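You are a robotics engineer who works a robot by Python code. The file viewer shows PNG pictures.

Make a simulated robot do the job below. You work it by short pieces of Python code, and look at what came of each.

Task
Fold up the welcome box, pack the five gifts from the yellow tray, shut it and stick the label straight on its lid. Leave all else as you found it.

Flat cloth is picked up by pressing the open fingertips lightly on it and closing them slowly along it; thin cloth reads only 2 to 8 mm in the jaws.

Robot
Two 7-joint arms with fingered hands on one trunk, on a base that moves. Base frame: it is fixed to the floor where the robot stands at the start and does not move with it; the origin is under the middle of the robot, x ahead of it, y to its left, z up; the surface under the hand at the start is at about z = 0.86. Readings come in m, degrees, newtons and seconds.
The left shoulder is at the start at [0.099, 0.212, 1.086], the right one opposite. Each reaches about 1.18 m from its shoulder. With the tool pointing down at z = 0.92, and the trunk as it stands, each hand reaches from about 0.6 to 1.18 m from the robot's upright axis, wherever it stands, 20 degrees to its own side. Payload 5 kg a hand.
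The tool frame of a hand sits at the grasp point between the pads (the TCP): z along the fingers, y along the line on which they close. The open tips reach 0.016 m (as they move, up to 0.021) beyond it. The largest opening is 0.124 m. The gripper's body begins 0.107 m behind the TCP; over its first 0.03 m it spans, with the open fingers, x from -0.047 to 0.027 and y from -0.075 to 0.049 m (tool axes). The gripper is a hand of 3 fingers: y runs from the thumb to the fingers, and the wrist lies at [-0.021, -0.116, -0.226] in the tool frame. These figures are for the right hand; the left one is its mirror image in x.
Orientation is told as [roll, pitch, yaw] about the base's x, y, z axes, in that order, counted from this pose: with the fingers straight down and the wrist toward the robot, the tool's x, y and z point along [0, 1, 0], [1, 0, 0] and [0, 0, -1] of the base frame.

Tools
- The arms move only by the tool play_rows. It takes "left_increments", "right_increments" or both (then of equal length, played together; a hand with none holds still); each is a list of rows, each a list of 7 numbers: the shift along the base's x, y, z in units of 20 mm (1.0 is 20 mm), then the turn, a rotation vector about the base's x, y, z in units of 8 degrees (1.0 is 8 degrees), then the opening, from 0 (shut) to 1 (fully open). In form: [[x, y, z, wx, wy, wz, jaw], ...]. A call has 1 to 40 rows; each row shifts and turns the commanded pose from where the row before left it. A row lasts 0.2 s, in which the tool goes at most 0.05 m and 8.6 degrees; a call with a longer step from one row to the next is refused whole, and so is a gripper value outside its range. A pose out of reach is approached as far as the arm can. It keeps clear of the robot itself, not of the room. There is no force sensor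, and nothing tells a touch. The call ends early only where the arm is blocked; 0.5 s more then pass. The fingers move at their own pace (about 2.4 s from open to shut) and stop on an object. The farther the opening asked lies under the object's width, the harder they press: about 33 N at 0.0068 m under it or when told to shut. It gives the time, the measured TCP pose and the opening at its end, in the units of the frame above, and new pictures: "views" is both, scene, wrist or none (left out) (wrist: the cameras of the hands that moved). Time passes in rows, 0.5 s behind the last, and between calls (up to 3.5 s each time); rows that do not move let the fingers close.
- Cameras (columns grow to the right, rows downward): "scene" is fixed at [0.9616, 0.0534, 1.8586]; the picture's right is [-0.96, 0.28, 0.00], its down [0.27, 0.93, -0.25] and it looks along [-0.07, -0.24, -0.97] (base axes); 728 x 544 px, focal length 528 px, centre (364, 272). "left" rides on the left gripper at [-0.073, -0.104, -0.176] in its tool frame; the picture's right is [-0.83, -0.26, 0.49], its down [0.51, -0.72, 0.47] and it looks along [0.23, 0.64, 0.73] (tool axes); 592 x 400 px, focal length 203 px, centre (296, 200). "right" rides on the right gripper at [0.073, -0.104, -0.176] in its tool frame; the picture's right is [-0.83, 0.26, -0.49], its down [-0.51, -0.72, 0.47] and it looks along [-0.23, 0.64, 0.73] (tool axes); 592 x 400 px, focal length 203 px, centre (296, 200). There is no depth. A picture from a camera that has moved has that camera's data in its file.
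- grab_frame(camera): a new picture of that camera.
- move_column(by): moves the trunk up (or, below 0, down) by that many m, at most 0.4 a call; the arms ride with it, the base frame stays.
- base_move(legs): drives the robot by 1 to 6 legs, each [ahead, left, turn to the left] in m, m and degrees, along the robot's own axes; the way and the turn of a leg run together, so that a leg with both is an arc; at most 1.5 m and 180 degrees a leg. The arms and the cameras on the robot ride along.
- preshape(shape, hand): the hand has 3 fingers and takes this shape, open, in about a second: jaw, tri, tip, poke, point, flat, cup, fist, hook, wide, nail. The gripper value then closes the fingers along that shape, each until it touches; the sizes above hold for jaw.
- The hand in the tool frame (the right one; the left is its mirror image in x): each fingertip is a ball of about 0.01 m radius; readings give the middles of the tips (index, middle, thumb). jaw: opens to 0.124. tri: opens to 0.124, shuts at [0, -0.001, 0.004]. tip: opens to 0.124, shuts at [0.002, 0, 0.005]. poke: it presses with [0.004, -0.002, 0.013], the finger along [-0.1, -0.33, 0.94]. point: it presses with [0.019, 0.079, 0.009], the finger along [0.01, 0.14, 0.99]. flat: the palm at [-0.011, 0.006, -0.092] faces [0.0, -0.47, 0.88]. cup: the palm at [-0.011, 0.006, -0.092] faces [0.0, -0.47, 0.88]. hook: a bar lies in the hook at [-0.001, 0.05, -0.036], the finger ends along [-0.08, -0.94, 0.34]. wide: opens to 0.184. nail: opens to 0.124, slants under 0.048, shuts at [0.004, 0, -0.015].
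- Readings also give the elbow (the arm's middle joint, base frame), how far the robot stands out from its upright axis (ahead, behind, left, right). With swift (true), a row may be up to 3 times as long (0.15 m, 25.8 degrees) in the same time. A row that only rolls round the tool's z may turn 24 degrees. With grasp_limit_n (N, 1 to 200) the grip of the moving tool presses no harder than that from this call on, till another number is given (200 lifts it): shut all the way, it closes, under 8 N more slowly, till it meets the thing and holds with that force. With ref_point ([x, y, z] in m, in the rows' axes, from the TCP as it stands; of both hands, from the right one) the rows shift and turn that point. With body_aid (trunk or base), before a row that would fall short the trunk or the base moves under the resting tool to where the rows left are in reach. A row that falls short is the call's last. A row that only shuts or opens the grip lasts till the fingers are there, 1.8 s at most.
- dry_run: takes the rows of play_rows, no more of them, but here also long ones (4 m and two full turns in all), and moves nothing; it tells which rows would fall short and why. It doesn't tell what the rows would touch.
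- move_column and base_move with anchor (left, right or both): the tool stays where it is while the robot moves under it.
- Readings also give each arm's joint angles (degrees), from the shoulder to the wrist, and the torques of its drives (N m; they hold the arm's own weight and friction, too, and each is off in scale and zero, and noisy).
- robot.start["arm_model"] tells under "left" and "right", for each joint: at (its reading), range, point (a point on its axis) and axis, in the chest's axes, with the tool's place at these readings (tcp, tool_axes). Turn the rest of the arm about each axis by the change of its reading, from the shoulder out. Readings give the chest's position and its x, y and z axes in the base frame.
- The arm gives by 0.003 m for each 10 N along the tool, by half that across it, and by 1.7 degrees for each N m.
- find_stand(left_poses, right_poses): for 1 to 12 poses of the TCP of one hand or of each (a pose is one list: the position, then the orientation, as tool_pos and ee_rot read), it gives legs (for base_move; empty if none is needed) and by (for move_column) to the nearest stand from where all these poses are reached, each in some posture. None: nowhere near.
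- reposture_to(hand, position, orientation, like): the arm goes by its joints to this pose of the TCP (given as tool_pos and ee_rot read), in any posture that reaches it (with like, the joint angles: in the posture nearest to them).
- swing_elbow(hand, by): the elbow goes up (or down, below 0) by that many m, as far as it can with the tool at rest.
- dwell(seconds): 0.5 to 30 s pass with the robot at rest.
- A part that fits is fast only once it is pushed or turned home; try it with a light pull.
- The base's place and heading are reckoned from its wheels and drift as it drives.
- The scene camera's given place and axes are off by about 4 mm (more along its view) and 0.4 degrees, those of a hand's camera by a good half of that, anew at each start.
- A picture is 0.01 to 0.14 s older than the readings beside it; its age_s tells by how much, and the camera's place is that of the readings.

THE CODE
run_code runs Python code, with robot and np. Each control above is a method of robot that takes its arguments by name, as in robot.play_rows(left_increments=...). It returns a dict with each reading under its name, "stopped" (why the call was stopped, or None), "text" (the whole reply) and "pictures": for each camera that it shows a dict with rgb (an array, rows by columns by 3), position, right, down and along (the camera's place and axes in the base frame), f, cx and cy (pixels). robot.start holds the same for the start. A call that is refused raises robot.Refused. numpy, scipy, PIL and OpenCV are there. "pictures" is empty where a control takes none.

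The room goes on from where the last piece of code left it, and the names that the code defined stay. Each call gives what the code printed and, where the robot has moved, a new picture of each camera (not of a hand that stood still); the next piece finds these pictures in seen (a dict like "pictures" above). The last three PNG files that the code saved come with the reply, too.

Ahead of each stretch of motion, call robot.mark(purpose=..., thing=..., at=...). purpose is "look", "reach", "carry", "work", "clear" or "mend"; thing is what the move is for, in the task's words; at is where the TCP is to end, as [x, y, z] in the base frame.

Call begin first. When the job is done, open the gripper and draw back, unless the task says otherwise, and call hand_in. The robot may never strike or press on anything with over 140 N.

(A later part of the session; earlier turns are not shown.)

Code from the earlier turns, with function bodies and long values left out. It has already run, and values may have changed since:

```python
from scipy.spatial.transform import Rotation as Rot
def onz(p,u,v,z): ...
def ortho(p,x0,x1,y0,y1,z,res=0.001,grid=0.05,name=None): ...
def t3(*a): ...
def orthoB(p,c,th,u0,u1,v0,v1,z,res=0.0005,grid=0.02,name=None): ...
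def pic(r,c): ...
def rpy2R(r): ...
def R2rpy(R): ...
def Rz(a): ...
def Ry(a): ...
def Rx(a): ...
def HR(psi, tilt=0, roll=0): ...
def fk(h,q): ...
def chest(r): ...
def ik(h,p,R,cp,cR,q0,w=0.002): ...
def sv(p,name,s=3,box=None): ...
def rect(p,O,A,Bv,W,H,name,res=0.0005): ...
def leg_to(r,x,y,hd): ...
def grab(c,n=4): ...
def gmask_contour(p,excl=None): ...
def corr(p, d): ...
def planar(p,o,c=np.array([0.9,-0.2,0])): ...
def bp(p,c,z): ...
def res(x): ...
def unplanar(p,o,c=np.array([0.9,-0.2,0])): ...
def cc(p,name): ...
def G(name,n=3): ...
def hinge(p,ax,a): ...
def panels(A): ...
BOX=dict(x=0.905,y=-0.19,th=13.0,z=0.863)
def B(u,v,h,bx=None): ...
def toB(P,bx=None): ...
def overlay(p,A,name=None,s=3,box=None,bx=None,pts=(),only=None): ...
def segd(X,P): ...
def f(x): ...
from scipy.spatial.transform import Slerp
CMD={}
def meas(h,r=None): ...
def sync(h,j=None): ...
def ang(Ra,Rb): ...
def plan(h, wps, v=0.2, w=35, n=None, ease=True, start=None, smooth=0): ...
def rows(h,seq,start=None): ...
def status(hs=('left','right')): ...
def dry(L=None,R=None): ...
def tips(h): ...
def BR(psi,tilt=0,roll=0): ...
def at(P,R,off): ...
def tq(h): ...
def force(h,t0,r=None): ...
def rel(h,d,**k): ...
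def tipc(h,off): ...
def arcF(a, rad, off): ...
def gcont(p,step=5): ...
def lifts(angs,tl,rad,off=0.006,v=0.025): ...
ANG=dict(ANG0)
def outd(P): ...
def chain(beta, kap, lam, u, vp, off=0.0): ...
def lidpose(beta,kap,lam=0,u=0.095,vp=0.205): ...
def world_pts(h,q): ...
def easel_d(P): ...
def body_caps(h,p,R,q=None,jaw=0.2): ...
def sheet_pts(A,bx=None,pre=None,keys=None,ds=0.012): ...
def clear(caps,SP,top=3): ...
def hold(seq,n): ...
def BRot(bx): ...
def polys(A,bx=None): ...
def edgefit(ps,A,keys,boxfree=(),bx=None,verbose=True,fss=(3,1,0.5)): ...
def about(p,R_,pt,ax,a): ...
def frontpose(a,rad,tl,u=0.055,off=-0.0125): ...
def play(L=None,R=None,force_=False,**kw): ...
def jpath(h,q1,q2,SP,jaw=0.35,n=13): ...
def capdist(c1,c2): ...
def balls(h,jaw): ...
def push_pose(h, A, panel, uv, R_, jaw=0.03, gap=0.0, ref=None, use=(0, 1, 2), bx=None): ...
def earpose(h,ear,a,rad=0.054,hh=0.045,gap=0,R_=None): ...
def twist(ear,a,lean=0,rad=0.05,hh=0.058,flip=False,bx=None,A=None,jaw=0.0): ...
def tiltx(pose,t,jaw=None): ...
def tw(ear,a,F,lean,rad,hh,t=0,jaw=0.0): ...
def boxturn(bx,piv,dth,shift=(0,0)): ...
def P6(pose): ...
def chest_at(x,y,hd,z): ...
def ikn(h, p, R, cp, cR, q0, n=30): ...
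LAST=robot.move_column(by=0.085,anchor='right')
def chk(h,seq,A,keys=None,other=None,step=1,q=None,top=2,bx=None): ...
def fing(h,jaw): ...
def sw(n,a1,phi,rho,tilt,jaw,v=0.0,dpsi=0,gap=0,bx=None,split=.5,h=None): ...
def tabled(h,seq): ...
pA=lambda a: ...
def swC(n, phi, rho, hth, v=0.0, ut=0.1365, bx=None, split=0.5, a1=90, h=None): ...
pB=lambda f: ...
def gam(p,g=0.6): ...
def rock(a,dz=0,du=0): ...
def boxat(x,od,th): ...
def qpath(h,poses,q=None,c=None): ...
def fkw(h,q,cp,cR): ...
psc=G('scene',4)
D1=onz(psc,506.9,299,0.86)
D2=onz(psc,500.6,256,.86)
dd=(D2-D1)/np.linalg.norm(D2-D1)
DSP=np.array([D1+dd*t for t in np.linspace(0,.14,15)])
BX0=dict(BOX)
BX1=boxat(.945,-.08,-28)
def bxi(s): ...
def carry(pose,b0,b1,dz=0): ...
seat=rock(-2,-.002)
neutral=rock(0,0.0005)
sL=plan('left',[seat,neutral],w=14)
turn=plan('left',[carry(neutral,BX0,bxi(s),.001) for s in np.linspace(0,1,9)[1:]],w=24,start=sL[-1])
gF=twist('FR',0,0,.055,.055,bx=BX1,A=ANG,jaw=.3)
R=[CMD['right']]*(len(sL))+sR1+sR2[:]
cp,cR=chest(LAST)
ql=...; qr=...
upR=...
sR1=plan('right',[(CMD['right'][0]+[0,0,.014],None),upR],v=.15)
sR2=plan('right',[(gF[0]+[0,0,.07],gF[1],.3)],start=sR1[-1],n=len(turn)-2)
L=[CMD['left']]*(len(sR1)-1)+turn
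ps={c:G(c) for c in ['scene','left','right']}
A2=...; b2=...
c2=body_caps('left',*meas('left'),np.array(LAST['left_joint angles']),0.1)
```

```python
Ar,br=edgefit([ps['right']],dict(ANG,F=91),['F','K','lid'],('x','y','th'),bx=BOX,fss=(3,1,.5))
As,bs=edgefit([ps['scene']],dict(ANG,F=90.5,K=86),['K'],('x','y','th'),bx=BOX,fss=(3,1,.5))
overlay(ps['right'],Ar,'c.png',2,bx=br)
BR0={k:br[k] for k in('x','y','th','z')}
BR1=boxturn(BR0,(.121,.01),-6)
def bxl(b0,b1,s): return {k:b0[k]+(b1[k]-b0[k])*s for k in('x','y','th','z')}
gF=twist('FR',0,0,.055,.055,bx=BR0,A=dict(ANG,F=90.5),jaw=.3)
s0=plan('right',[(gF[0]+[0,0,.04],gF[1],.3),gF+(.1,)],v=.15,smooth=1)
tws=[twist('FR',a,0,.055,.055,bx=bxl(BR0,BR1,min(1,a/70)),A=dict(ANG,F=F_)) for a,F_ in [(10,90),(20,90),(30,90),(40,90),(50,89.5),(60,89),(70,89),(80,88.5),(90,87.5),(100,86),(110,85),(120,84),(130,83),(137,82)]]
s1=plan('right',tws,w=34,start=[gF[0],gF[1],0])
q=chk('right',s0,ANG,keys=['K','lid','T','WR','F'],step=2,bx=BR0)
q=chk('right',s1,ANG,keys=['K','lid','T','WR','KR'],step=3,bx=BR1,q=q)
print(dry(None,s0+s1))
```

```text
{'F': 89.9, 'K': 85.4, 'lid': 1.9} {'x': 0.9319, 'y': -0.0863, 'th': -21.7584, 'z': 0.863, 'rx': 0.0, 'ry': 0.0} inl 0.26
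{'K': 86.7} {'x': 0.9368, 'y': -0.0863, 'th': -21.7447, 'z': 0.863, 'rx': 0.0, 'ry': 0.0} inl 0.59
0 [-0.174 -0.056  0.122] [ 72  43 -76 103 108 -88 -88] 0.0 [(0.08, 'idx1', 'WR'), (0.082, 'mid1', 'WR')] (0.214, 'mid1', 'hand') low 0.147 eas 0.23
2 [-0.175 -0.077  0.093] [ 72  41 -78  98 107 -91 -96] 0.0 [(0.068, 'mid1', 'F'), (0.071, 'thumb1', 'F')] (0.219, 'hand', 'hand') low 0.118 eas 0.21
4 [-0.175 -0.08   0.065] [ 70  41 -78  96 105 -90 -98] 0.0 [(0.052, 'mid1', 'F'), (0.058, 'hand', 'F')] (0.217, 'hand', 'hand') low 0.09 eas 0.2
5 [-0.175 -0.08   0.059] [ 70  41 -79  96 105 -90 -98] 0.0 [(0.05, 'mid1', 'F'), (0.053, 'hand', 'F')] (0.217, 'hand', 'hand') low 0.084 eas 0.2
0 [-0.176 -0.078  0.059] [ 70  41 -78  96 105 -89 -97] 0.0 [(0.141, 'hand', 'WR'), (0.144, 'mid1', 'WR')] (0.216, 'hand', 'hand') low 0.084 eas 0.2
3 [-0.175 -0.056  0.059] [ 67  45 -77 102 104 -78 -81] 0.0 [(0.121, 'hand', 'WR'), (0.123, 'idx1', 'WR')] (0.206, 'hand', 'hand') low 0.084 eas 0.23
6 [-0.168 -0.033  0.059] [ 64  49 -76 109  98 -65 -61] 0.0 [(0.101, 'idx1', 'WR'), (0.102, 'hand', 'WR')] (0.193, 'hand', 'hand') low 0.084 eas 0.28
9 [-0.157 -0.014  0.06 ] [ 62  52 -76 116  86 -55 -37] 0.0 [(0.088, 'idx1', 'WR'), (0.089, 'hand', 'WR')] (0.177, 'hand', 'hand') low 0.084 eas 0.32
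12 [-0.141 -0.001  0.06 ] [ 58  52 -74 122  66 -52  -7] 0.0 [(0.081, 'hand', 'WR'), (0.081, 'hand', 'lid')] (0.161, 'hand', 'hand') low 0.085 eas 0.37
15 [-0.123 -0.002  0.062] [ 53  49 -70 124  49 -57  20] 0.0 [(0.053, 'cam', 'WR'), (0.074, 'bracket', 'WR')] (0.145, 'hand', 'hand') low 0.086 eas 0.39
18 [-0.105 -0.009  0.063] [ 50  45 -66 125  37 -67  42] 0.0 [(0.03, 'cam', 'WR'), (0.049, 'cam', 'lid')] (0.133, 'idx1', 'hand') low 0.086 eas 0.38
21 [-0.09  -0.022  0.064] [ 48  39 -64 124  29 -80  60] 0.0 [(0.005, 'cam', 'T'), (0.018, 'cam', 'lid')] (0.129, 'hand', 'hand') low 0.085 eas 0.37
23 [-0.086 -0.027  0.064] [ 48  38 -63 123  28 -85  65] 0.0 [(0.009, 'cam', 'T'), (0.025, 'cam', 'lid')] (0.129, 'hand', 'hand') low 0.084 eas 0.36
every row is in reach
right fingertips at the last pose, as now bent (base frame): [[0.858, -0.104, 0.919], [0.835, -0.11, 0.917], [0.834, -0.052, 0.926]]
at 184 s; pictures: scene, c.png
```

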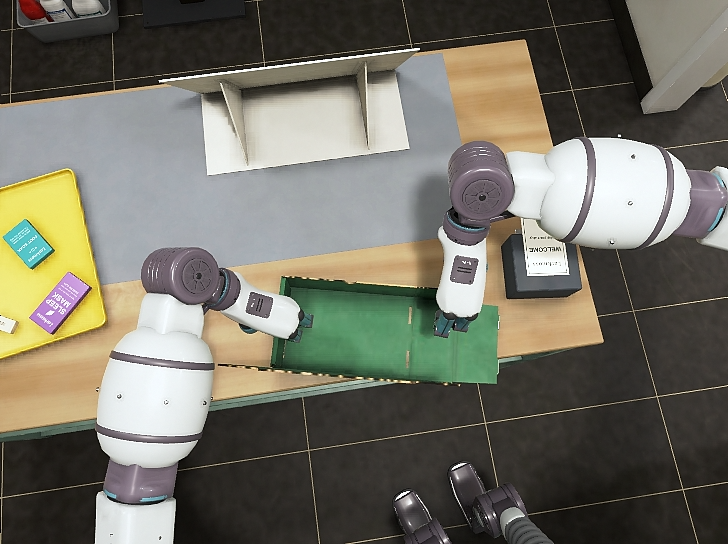

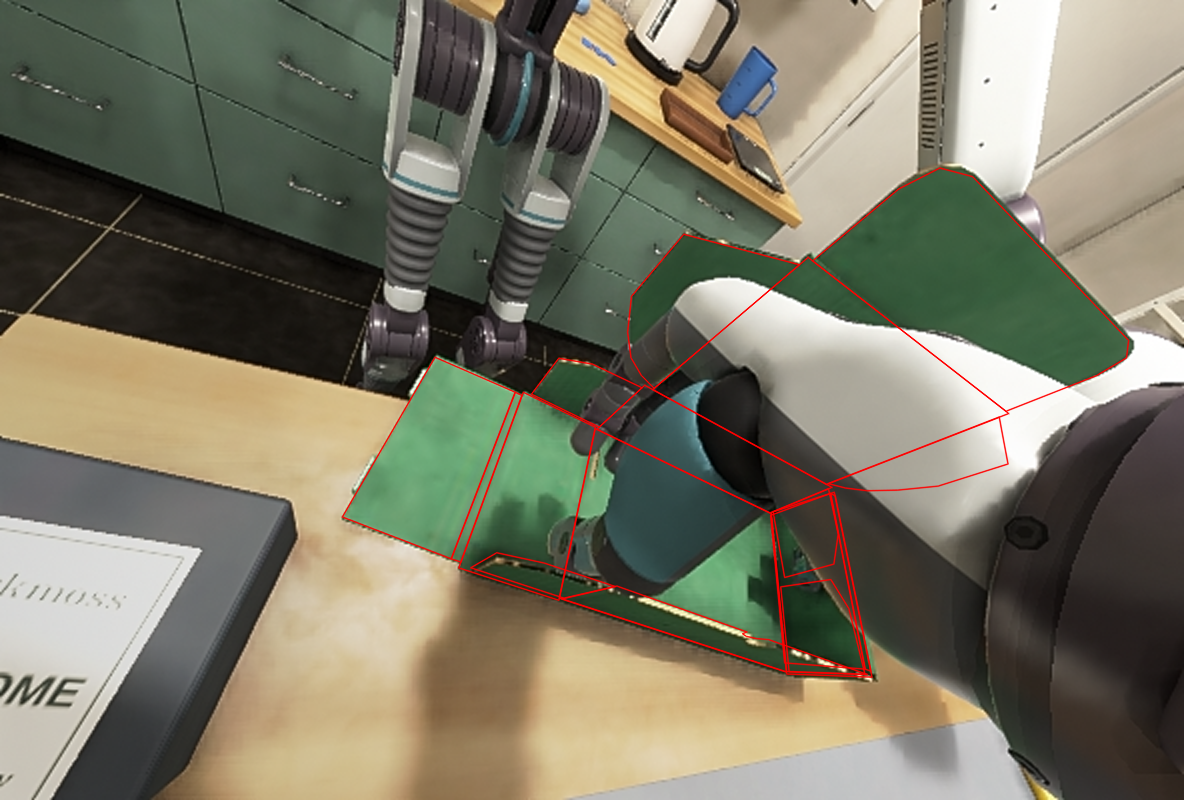

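```python
def twR(ear,a,wall,lean,rad,hh,t,bx,jaw=0.0): return tiltx(twist(ear,a,lean,rad,hh,bx=bx,A=dict(ANG,**{ear[0]:wall})),t,jaw)
fr=lambda a:twR('FR',a,89.7,0,.055,.055,-np.clip((a-95)/42,0,1)*11,bxl(BR0,BR1,min(1,a/70)))
sall=plan('right',[fr(a) for a in list(range(10,131,10))+[137]],w=34,start=[gF[0],gF[1],0])
q=chk('right',sall[-8:],ANG,keys=['K','lid','T','WR','KR'],step=2,bx=BR1,q=[55,50,-72,123,55,-55,10])
robot.mark(purpose='reach',thing='front right ear of the welcome box',at=[float(x) for x in gF[0]])
play(None,s0)
g0=[gF[0],gF[1],0.]
s1=plan('right',[fr(a) for a in range(10,91,10)],w=34,start=g0)
robot.mark(purpose='work',thing='front right ear of the welcome box',at=[float(x) for x in fr(137)[0]])
play(None,[g0,g0]+s1,grasp_limit_n=28)
ps={c:G(c) for c in ['scene','right']}
Ar,br=edgefit([ps['right']],dict(ANG,F=90,FR=90,K=86),['F','K','lid'],('x','y','th'),bx=BR1,fss=(3,1,.5))
As,bs=edgefit([ps['scene']],dict(ANG,F=90,K=86,FR=90),['K'],('x','y','th'),bx=BR1,fss=(3,1,.5));print(BR1)
overlay(ps['scene'],As,'a.png',3,(190,210,560,450),bx=bs);overlay(ps['right'],Ar,'c.png',2,bx=br)
```

```text
0 [-0.116 -0.     0.059] [ 51  47 -69 126  40 -64  30] 0.0 [(0.028, 'cam', 'WR'), (0.05, 'bracket', 'WR')] (0.137, 'hand', 'hand') low 0.084 eas 0.4
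2 [-0.104 -0.004  0.059] [ 51  42 -67 125  34 -74  43] 0.0 [(0.014, 'cam', 'WR'), (0.029, 'cam', 'lid')] (0.124, 'idx1', 'hand') low 0.082 eas 0.39
4 [-0.094 -0.011  0.059] [ 51  38 -66 123  32 -84  53] 0.0 [(-0.009, 'cam', 'T'), (0.004, 'cam', 'lid')] (0.117, 'hand', 'hand') low 0.08 eas 0.38
6 [-0.086 -0.019  0.059] [ 51  35 -65 121  31 -91  62] 0.0 [(0.001, 'cam', 'T'), (0.014, 'cam', 'lid')] (0.115, 'hand', 'hand') low 0.078 eas 0.37
7 [-0.085 -0.02   0.059] [ 51  34 -65 120  31 -92  63] 0.0 [(0.003, 'cam', 'T'), (0.017, 'cam', 'lid')] (0.115, 'hand', 'hand') low 0.078 eas 0.37
right B [-0.1765 -0.0804  0.0601] err mm [-1.1 -0.   1.1] deg 0.4 w 0.0362 q [ 70  41 -78  95 105 -90 -98] el [0.34 0.03 1.2 ]
right B [-0.1228  0.002   0.0604] err mm [1.7 0.1 1.1] deg 0.2 w 0.0 q [ 55  50 -73 125  47 -56  20] el [0.28 0.11 1.15]
{'F': 84.3, 'K': 86.5, 'lid': -0.1} {'x': 0.9374, 'y': -0.0743, 'th': -26.8114, 'z': 0.863, 'rx': 0.0, 'ry': 0.0} inl 0.47
{'K': 87.1} {'x': 0.9375, 'y': -0.0751, 'th': -26.9475, 'z': 0.863, 'rx': 0.0, 'ry': 0.0} inl 0.61
{'x': 0.9362425191065233, 'y': -0.07439843703918256, 'th': -27.75844946277042, 'z': 0.863}
at 191 s; pictures: scene, right, a.png, c.png
```

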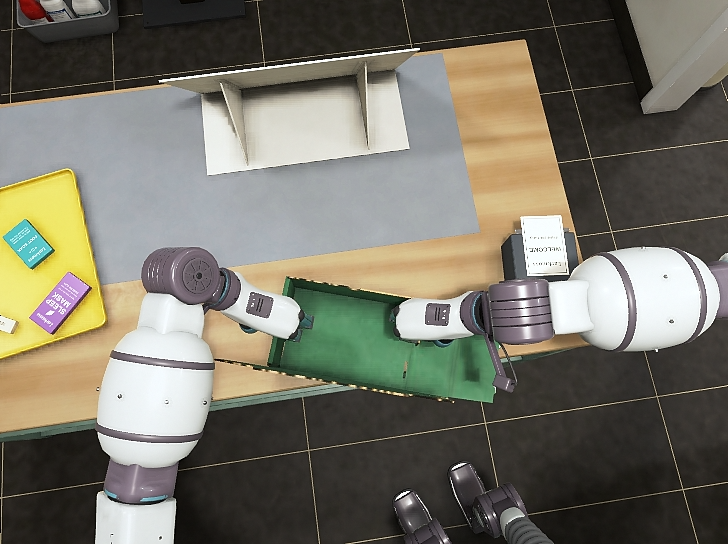

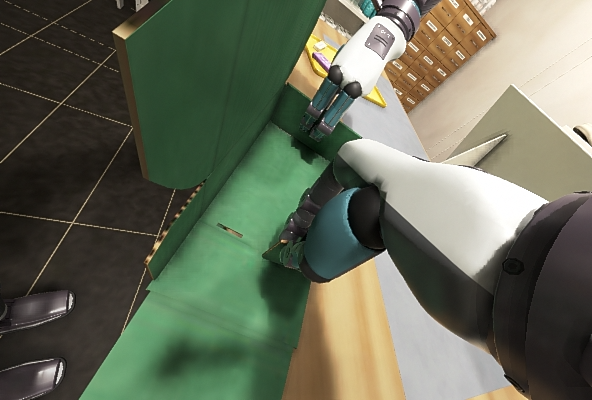

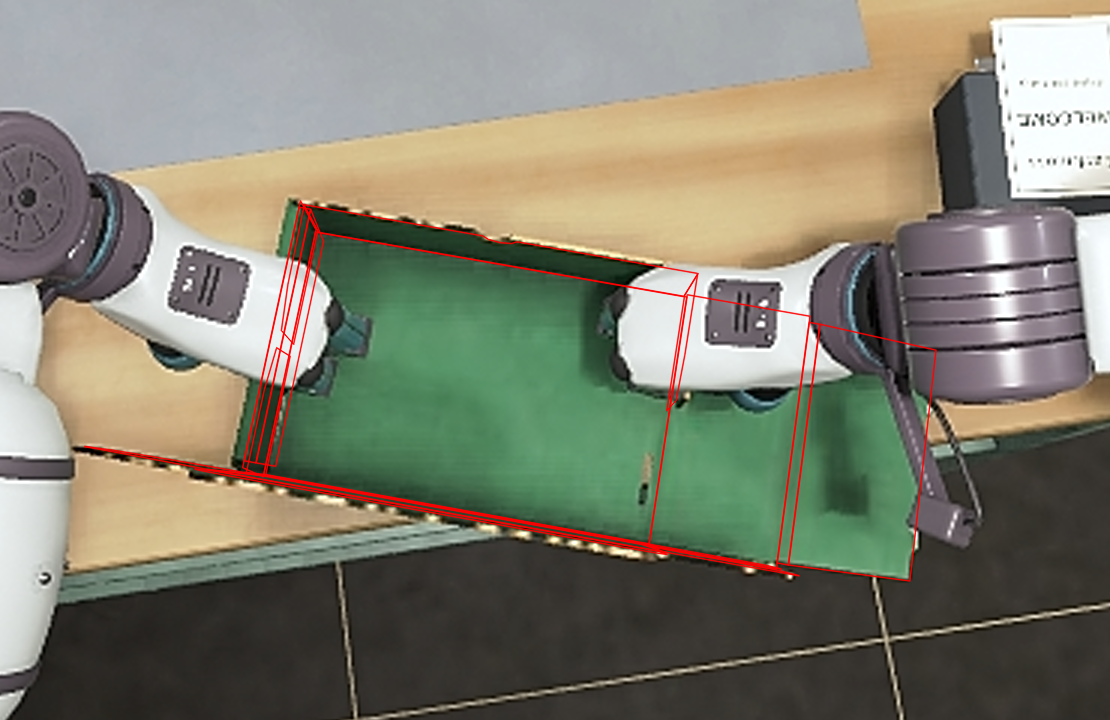

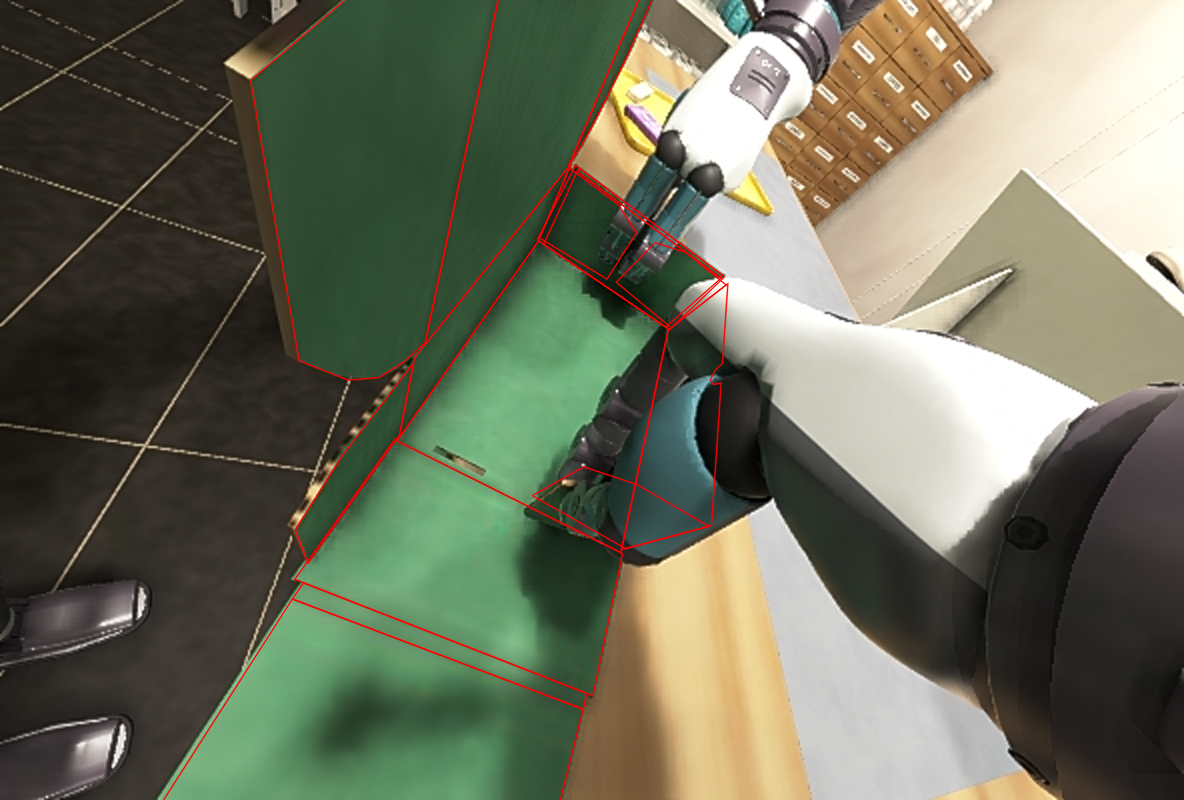

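```python
BR1=dict(x=.9370,y=-.0745,th=-27.2,z=.863);BOX.update(BR1)
fr=lambda a:twR('FR',a,89.7,0,.055,.055,-np.clip((a-90)/45,0,1)*15,BR1)
s2=plan('right',[fr(a) for a in (100,110,120,130,140)],w=34);s2+=[s2[-1]]
q=chk('right',s2,ANG,keys=['K','lid','T','WR','KR'],step=2)
s3=plan('right',[fr(a) for a in (125,112,100,93)],w=40,start=s2[-1])
e=s3[-1];s3+=[[e[0],e[1],0.2]]
gK=twR('KR',0,87,30,.051,.05,0,BR1,jaw=.3)
up=(e[0]+[0,0,.06],e[1],.25)
s4=plan('right',[up],v=.15,start=s3[-1])
robot.mark(purpose='work',thing='front right ear of the welcome box',at=[float(x) for x in s2[-1][0]])
play(None,s2)
pm=G('right');overlay(pm,dict(ANG,FR=135,K=86),'b.png',2)
robot.mark(purpose='clear',thing='front right ear of the welcome box',at=[float(x) for x in up[0]])
play(None,s3+s4)
ps={c:G(c) for c in ['scene','right']}
Ar,br=edgefit([ps['right']],dict(ANG,F=90,FR=86,K=86),['K','lid'],('x','y','th'),bx=BR1,fss=(3,1,.5))
As,bs=edgefit([ps['scene']],dict(ANG,F=90,K=86,FR=86),['K'],('x','y','th'),bx=BR1,fss=(3,1,.5))
overlay(ps['scene'],As,'a.png',3,(190,210,560,450),bx=bs);overlay(ps['right'],Ar,'c.png',2,bx=br)
```

```text
0 [-0.12  -0.023  0.059] [ 55  49 -72 125  46 -58  22] 0.0 [(0.043, 'cam', 'WR'), (0.065, 'bracket', 'WR')] (0.143, 'hand', 'hand') low 0.084 eas 0.4
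2 [-0.109 -0.025  0.059] [ 54  45 -71 125  41 -67  34] 0.0 [(0.025, 'cam', 'WR'), (0.047, 'bracket', 'WR')] (0.128, 'idx1', 'hand') low 0.082 eas 0.39
4 [-0.097 -0.029  0.059] [ 55  41 -70 123  38 -77  46] 0.0 [(0.012, 'cam', 'T'), (0.015, 'cam', 'WR')] (0.116, 'idx1', 'hand') low 0.079 eas 0.38
6 [-0.087 -0.035  0.059] [ 55  37 -69 120  37 -86  56] 0.0 [(0.0, 'cam', 'T'), (0.018, 'cam', 'lid')] (0.111, 'hand', 'hand') low 0.077 eas 0.37
8 [-0.079 -0.042  0.059] [ 55  34 -68 118  37 -92  65] 0.0 [(0.015, 'cam', 'T'), (0.029, 'cam', 'lid')] (0.113, 'hand', 'hand') low 0.075 eas 0.36
10 [-0.078 -0.043  0.059] [ 55  34 -67 117  37 -93  66] 0.0 [(0.017, 'cam', 'T'), (0.031, 'cam', 'lid')] (0.113, 'hand', 'hand') low 0.075 eas 0.36
right B [-0.0786 -0.04    0.0632] err mm [0.6 3.2 4.2] deg 2.1 w 0.0 q [ 55  34 -68 118  35 -93  66] el [0.39 0.06 1.1 ]
right B [-0.1187 -0.0236  0.1179] err mm [-0.5  0.5 -1.4] deg 0.3 w 0.0309 q [ 59  49 -70 128  50 -63  24] el [0.28 0.09 1.17]
{'K': 85.9, 'lid': 0.1} {'x': 0.9371, 'y': -0.0759, 'th': -25.988, 'z': 0.863, 'rx': 0.0, 'ry': 0.0} inl 0.26
{'K': 86.5} {'x': 0.9366, 'y': -0.0792, 'th': -24.8828, 'z': 0.863, 'rx': 0.0, 'ry': 0.0} inl 0.48
at 198 s; pictures: scene, right, b.png, a.png, c.png
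```

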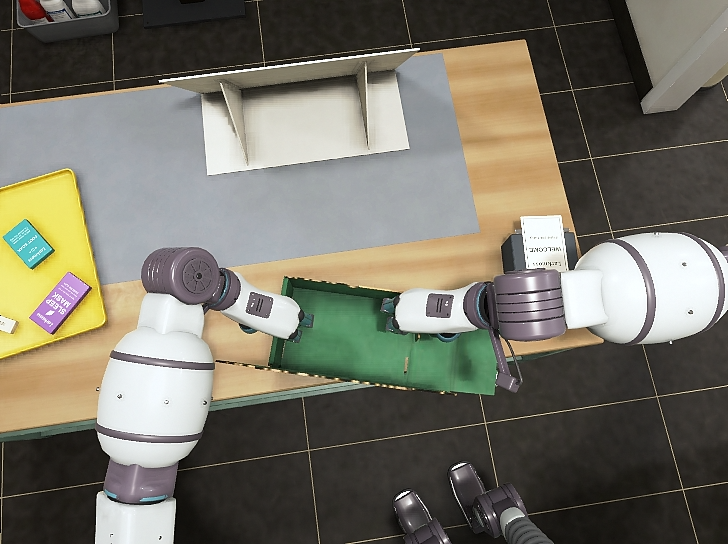

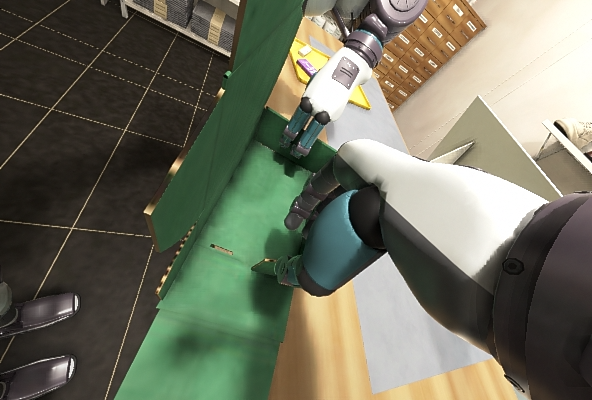

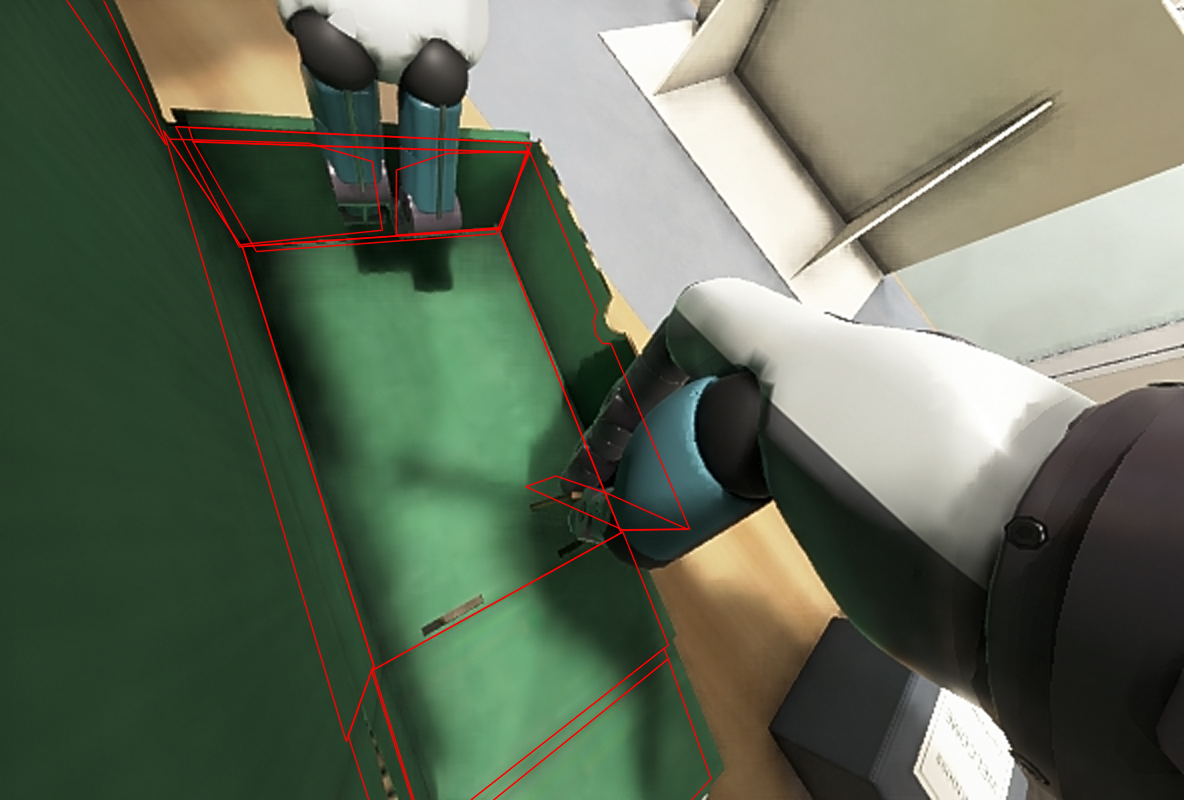

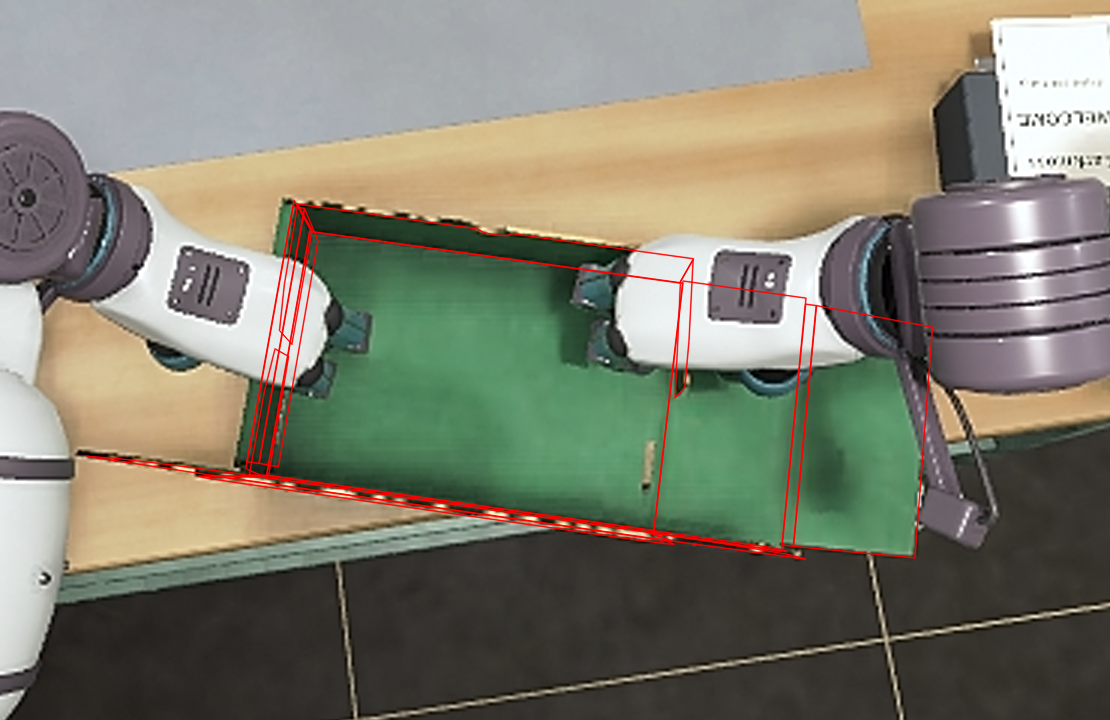

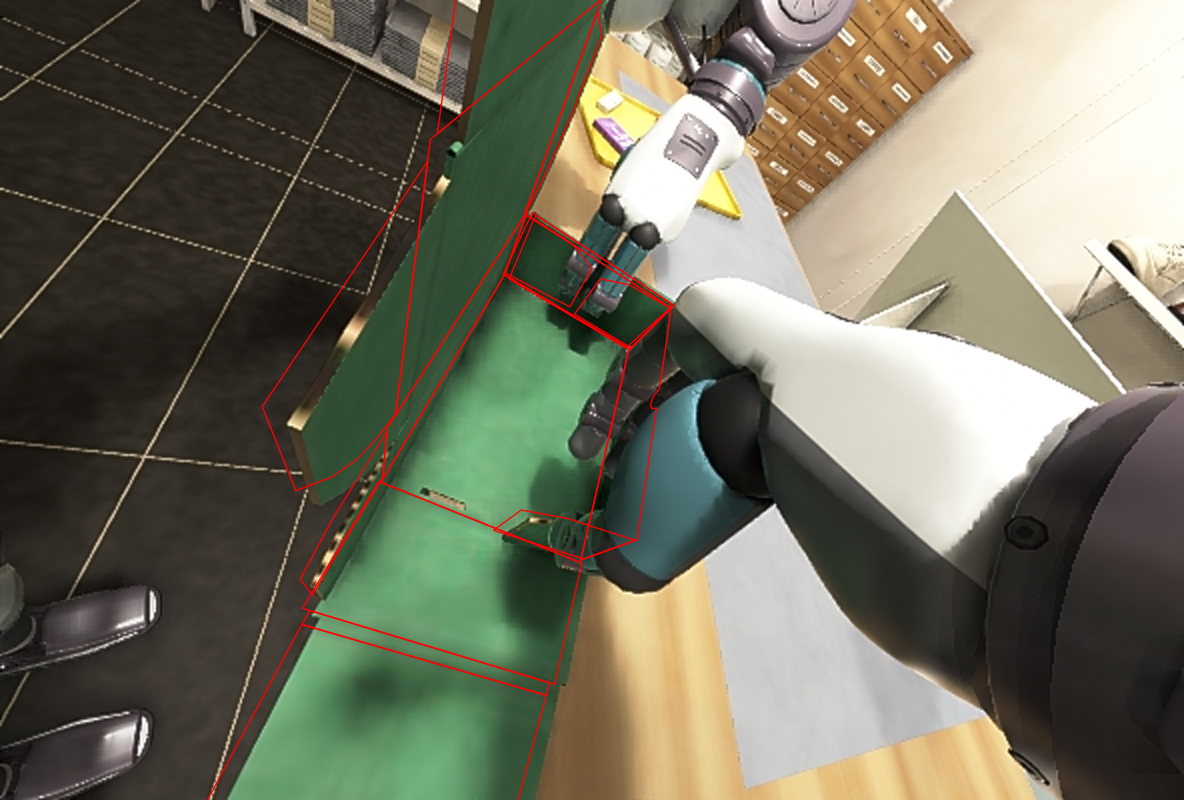

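```python
Ar,br=edgefit([ps['right']],dict(ANG,F=90,FR=82,K=86.5),['K','lid'],('x','y','th'),bx=bs,fss=(3,1,.5))
BR0={k:br[k] for k in('x','y','th','z')};BOX.update(BR0);ANG.update(FR=82,F=90,K=86.5,lid=0)
gK=twR('KR',0,86.5,30,.051,.05,0,BR0,jaw=.3)
pre=(gK[0]-gK[1][:,2]*0.05+Rz(BOX['th'])@[-.01,0,0],gK[1],.3)
mid=(B(-.19,0.0,.13),Slerp([0,1],Rot.from_matrix([CMD['right'][1],gK[1]]))(.45).as_matrix(),.3)
seq=plan('right',[mid,pre,gK+(0.08,)],w=38,smooth=1)
q=chk('right',seq,ANG,keys=['K','lid','T','WR','FR','F','KR'],step=2)
BR1=boxturn(BR0,(.121,.01),-3.5)
kr=lambda a:twR('KR',a,87,30,.051,.05,0,bxl(BR0,BR1,min(1,a/90)))
s1=plan('right',[kr(a) for a in list(range(10,141,10))],w=34,start=[gK[0],gK[1],0])
q=chk('right',s1,ANG,keys=['K','lid','T','WR','FR','F'],step=3,q=q,bx=BR1)
print(dry(None,seq));print(dry(None,seq+s1))
```

```text
{'K': 85.9, 'lid': 1.0} {'x': 0.9365, 'y': -0.0789, 'th': -24.6625, 'z': 0.863, 'rx': 0.0, 'ry': 0.0} inl 0.55
0 [-0.125 -0.013  0.12 ] [ 58  50 -69 129  49 -63  26] 0.0 [(0.075, 'mid1', 'F'), (0.079, 'hand', 'WR')] (0.138, 'idx1', 'hand') low 0.144 eas 0.39
2 [-0.145 -0.009  0.123] [ 53  53 -66 134  41 -63  40] 0.0 [(0.069, 'thumb1', 'WR'), (0.074, 'mid1', 'FR')] (0.161, 'idx1', 'hand') low 0.146 eas 0.4
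4 [-0.17  -0.004  0.127] [ 46  57 -62 139  31 -65  56] 0.0 [(0.062, 'thumb1', 'WR'), (0.079, 'hand', 'WR')] (0.193, 'idx1', 'hand') low 0.147 eas 0.4
6 [-0.19   0.007  0.127] [ 38  58 -60 144  19 -69  72] 0.0 [(0.055, 'thumb1', 'WR'), (0.074, 'hand', 'WR')] (0.221, 'idx1', 'hand') low 0.145 eas 0.42
8 [-0.196  0.031  0.118] [ 15  45 -39 144  11 -76  69] 0.02 [(0.038, 'thumb1', 'WR'), (0.057, 'hand', 'WR')] (0.237, 'idx1', 'hand') low 0.097 eas 0.45
10 [-0.202  0.057  0.108] [-12   3 -17 144  -7 -76  38] 0.0376 [(0.034, 'thumb1', 'WR'), (0.045, 'hand', 'WR')] (0.254, 'idx1', 'hand') low -0.016 eas 0.48
12 [-0.205  0.08   0.097] [-30 -23 -16 144 -23 -56  31] 0.0323 [(0.041, 'hand', 'WR'), (0.044, 'thumb1', 'WR')] (0.271, 'idx1', 'hand') low 0.079 eas 0.51
14 [-0.191  0.085  0.076] [-31 -23 -16 144 -22 -57  32] 0.0122 [(0.028, 'hand', 'WR'), (0.041, 'idx1', 'WR')] (0.261, 'idx1', 'hand') low 0.082 eas 0.51
16 [-0.176  0.084  0.057] [-30 -23 -16 143 -21 -57  32] 0.0 [(0.016, 'hand', 'WR'), (0.034, 'idx1', 'WR')] (0.247, 'idx1', 'hand') low 0.073 eas 0.51
17 [-0.172  0.083  0.053] [-30 -23 -16 142 -21 -57  32] 0.0 [(0.014, 'hand', 'WR'), (0.033, 'idx1', 'WR')] (0.245, 'idx1', 'hand') low 0.069 eas 0.51
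0 [-0.172  0.082  0.053] [-29 -22 -15 142 -19 -58  31] 0.0 [(0.025, 'hand', 'WR'), (0.028, 'thumb1', 'WR')] (0.246, 'idx1', 'hand') low 0.067 eas 0.52
3 [-0.169  0.068  0.054] [-19  -9 -10 142   1 -70  23] 0.0 [(0.032, 'thumb1', 'WR'), (0.038, 'hand', 'WR')] (0.231, 'idx1', 'hand') low 0.009 eas 0.5
6 [-0.16   0.056  0.055] [ -9   1  -7 138  21 -79  14] 0.0 [(0.027, 'idx1', 'FR'), (0.027, 'mid1', 'FR')] (0.21, 'idx1', 'hand') low -0.023 eas 0.48
9 [-0.145  0.047  0.056] [  1   8  -8 131  38 -86   5] 0.0 [(0.004, 'mid1', 'FR'), (0.022, 'idx1', 'FR')] (0.187, 'idx1', 'hand') low -0.03 eas 0.44
12 [-0.128  0.043  0.056] [ 10  11 -12 122  50 -93  -6] 0.0 [(0.017, 'mid1', 'FR'), (0.027, 'hand', 'FR')] (0.157, 'hand', 'hand') low -0.023 eas 0.39
15 [-0.109  0.043  0.056] [  19   12  -17  113   59 -100  -16] 0.0 [(0.015, 'thumb1', 'FR'), (0.041, 'hand', 'FR')] (0.121, 'hand', 'hand') low -0.008 eas 0.33
18 [-0.092  0.048  0.056] [  28   11  -23  104   66 -108  -27] 0.0 [(0.023, 'thumb1', 'FR'), (0.027, 'idx1', 'lid')] (0.091, 'hand', 'hand') low 0.011 eas 0.29
21 [-0.078  0.057  0.055] [  34    8  -30   97   69 -115  -37] 0.0 [(0.008, 'idx1', 'lid'), (0.01, 'idx1', 'K')] (0.073, 'hand', 'hand') low 0.031 eas 0.27
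22 [-0.077  0.058  0.055] [  34    9  -31   96   70 -115  -38] 0.0 [(0.007, 'idx1', 'lid'), (0.008, 'idx1', 'K')] (0.072, 'hand', 'hand') low 0.034 eas 0.27
right hand would fall short: row 8, 9, 10, 11, 12, 13 (row 8: joint 4 at its end (1 is at the shoulder); short by 0.013 m and 7.0 degrees; another posture of the arm reaches the last pose; with body_aid the robot looks for a place from which the rows are in reach)
right fingertips at the last pose, as now bent (base frame): [[0.814, 0.042, 0.917], [0.793, 0.05, 0.906], [0.827, 0.091, 0.912]]
right hand would fall short: row 8, 9, 10, 11, 12, 13, 14, 15, 16, 17, 18, 19 (row 8: joint 4 at its end (1 is at the shoulder); short by 0.013 m and 7.0 degrees; another posture of the arm reaches the last pose; with body_aid the robot looks for a place from which the rows are in reach)
right fingertips at the last pose, as now bent (base frame): [[0.91, 0.025, 0.916], [0.918, 0.004, 0.906], [0.866, -0.002, 0.916]]
at 198 s; pictures: scene
```

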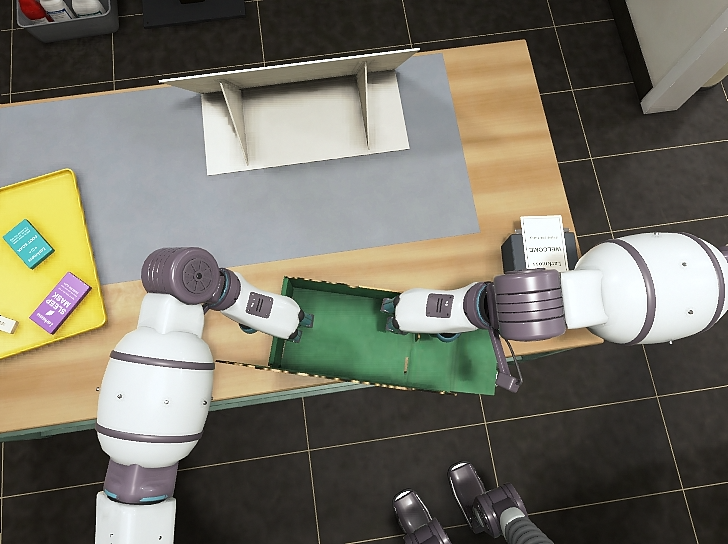

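```python
ed=np.array([np.cos(np.radians(-8.45)),np.sin(np.radians(-8.45)),0])
sh=ed*0.06
BRn=dict(BR0,x=BR0['x']+sh[0],y=BR0['y']+sh[1])
pl0=CMD['left'];pL=about(pl0[0],pl0[1],(.122,.01,.040),(0,1,0),4)
sL=plan('left',[(pL[0]+sh,pL[1])],v=.08)
BOX.update(BRn)
gK=twR('KR',0,86.5,30,.051,.05,0,BRn,jaw=.3)
pre=(gK[0]-gK[1][:,2]*0.04+Rz(BOX['th'])@[-.008,0,0],gK[1],.3)
mid=(B(-.19,0.005,.115),twR('KR',55,86.5,24,.051,.05,0,BRn)[1],.3)
seq=plan('right',[mid,pre],w=38,smooth=1)
s_in=plan('right',[gK+(0.08,)],start=seq[-1])
q=chk('right',seq+s_in,ANG,keys=['K','lid','T','WR','FR','F','KR'],step=2)
chk('left',sL[-1:],ANG,keys=['WL','T'])
print(dry(sL,seq+s_in))
BR1=boxturn(BRn,(.121,.01),-3.5)
kr=lambda a:twR('KR',a,87,30,.051,.05,0,bxl(BRn,BR1,min(1,a/90)))
s1=plan('right',[kr(a) for a in list(range(10,141,10))],w=34,start=[gK[0],gK[1],0])
q=chk('right',s1,ANG,keys=['K','lid','T','WR','FR','F'],step=4,q=q,bx=BR1)
print(dry(sL,seq+s_in+s1))
```

```text
0 [-0.179 -0.028  0.119] [ 58  49 -69 129  50 -63  26] 0.0 [(0.067, 'mid1', 'FR'), (0.069, 'idx1', 'FR')] (0.134, 'idx1', 'hand') low 0.143 eas 0.39
2 [-0.183 -0.016  0.117] [ 53  51 -66 131  46 -61  39] 0.0 [(0.067, 'mid1', 'FR'), (0.07, 'idx1', 'FR')] (0.14, 'idx1', 'hand') low 0.141 eas 0.4
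4 [-0.188 -0.     0.115] [ 46  53 -62 134  40 -59  54] 0.0 [(0.068, 'mid1', 'FR'), (0.071, 'idx1', 'FR')] (0.151, 'idx1', 'hand') low 0.136 eas 0.41
6 [-0.192  0.019  0.11 ] [ 38  51 -59 138  25 -65  72] 0.0 [(0.055, 'thumb1', 'WR'), (0.071, 'mid1', 'FR')] (0.163, 'idx1', 'hand') low 0.129 eas 0.43
8 [-0.195  0.041  0.103] [ 30  46 -58 142   8 -76  86] 0.0 [(0.038, 'thumb1', 'WR'), (0.057, 'hand', 'WR')] (0.178, 'idx1', 'hand') low 0.121 eas 0.45
10 [-0.198  0.063  0.095] [ 23  38 -60 144  -8 -88  96] 0.0002 [(0.035, 'thumb1', 'WR'), (0.042, 'hand', 'WR')] (0.195, 'idx1', 'hand') low 0.07 eas 0.48
12 [-0.2    0.081  0.089] [ 18  32 -63 143 -22 -98 102] 0.0 [(0.037, 'hand', 'WR'), (0.044, 'thumb1', 'WR')] (0.212, 'idx1', 'hand') low 0.032 eas 0.51
14 [-0.198  0.085  0.085] [ 17  30 -63 143 -24 -99 103] 0.0 [(0.034, 'hand', 'WR'), (0.044, 'idx1', 'WR')] (0.213, 'idx1', 'hand') low 0.026 eas 0.51
16 [-0.182  0.084  0.065] [ 18  29 -64 139 -24 -97 104] 0.0 [(0.02, 'hand', 'WR'), (0.037, 'idx1', 'WR')] (0.199, 'idx1', 'hand') low 0.022 eas 0.51
18 [-0.172  0.083  0.053] [ 18  29 -64 137 -25 -96 105] 0.0 [(0.014, 'hand', 'WR'), (0.033, 'idx1', 'WR')] (0.191, 'idx1', 'hand') low 0.02 eas 0.51
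0 [0.124 0.008 0.042] [  53   39  -46   78   96 -100  -96] 0.0 [(0.009, 'fore', 'WL'), (0.031, 'fore2', 'WL')] (0.2, 'hand', 'idx1') low 0.066 eas 0.27
every row is in reach
left fingertips at the last pose, as now bent (base frame): [[1.104, -0.119, 0.904], [1.093, -0.141, 0.907], [1.121, -0.137, 0.905]]
right fingertips at the last pose, as now bent (base frame): [[0.873, 0.033, 0.918], [0.852, 0.041, 0.906], [0.886, 0.083, 0.912]]
0 [-0.172  0.082  0.053] [ 18  29 -64 137 -23 -94 104] 0.0 [(0.025, 'hand', 'WR'), (0.028, 'thumb1', 'WR')] (0.194, 'idx1', 'hand') low 0.023 eas 0.52
4 [-0.166  0.064  0.055] [ 26  41 -63 137  -1 -74  92] 0.0 [(0.034, 'thumb1', 'WR'), (0.037, 'idx1', 'FR')] (0.171, 'idx1', 'hand') low 0.069 eas 0.49
8 [-0.15   0.049  0.056] [ 40  47 -67 130  27 -53  69] 0.0 [(0.01, 'mid1', 'FR'), (0.021, 'idx1', 'FR')] (0.141, 'idx1', 'hand') low 0.07 eas 0.46
12 [-0.128  0.043  0.056] [ 55  46 -76 119  62 -44  32] 0.0 [(0.017, 'mid1', 'FR'), (0.027, 'hand', 'FR')] (0.099, 'hand', 'hand') low 0.07 eas 0.38
16 [-0.103  0.044  0.056] [ 61  37 -77 106  90 -55  -6] 0.0 [(0.016, 'thumb1', 'FR'), (0.039, 'idx1', 'lid')] (0.054, 'hand', 'hand') low 0.069 eas 0.31
20 [-0.082  0.055  0.055] [ 65  26 -78  93 102 -72 -30] 0.0 [(0.014, 'idx1', 'lid'), (0.015, 'idx1', 'K')] (0.027, 'hand', 'hand') low 0.068 eas 0.28
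22 [-0.077  0.058  0.055] [ 66  23 -79  90 103 -76 -35] 0.0 [(0.007, 'idx1', 'lid'), (0.008, 'idx1', 'K')] (0.022, 'hand', 'hand') low 0.067 eas 0.27
every row is in reach
left fingertips at the last pose, as now bent (base frame): [[1.104, -0.119, 0.904], [1.093, -0.141, 0.907], [1.121, -0.137, 0.905]]
right fingertips at the last pose, as now bent (base frame): [[0.969, 0.016, 0.916], [0.977, -0.005, 0.906], [0.925, -0.011, 0.916]]
at 198 s; pictures: scene
```

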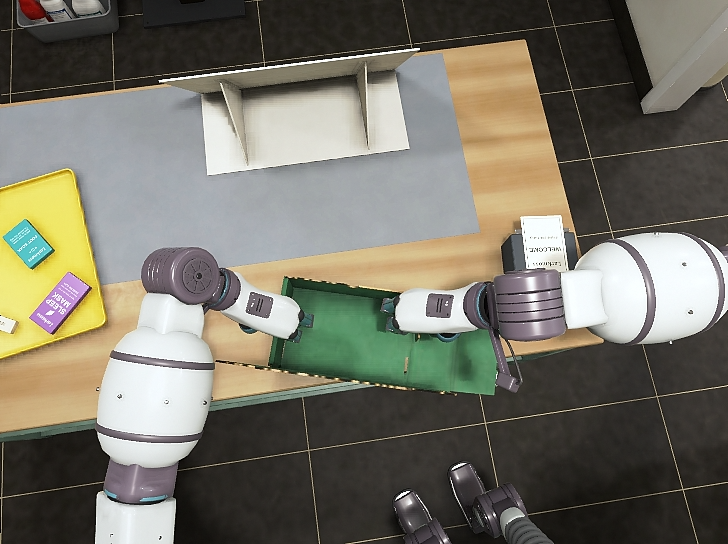

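```python
robot.mark(purpose='reach',thing='back right ear of the welcome box',at=[float(x) for x in gK[0]])
play(sL,seq)
ps={c:G(c) for c in ['scene','right']}
As,bs=edgefit([ps['scene']],ANG,['K'],('x','y','th'),bx=BRn,fss=(6,3,1,.5))
Ar,br=edgefit([ps['right']],ANG,['K','lid'],('x','y','th'),bx=bs,fss=(3,1,.5));print(BRn)
overlay(ps['scene'],As,'a.png',3,(160,210,530,450),bx=bs);overlay(ps['right'],Ar,'c.png',2,bx=br,pts=tips('right'))
```

```text
left B [0.1234 0.0075 0.0441] err mm [-1.2 -0.2  1.8] deg 0.6 w 0.0099 q [ 53  39 -47  79  96 -99 -96] el [1.32 0.22 1.12]
right B [-0.2009  0.0854  0.0884] err mm [-0.4  0.2  0.6] deg 0.3 w 0.0377 q [  19   31  -64  143  -23 -100  105] el [0.37 0.28 0.96]
{'K': 85.6} {'x': 0.9951, 'y': -0.0971, 'th': -20.7893, 'z': 0.863, 'rx': 0.0, 'ry': 0.0} inl 0.58
{'K': 89.2, 'lid': -2.2} {'x': 1.001, 'y': -0.0893, 'th': -18.7487, 'z': 0.863, 'rx': 0.0, 'ry': 0.0} inl 0.24
{'x': np.float64(0.995863977663584), 'y': np.float64(-0.08773996443526634), 'th': -24.662470957645386, 'z': 0.863}
at 201 s; pictures: scene, right, left, a.png, c.png
```

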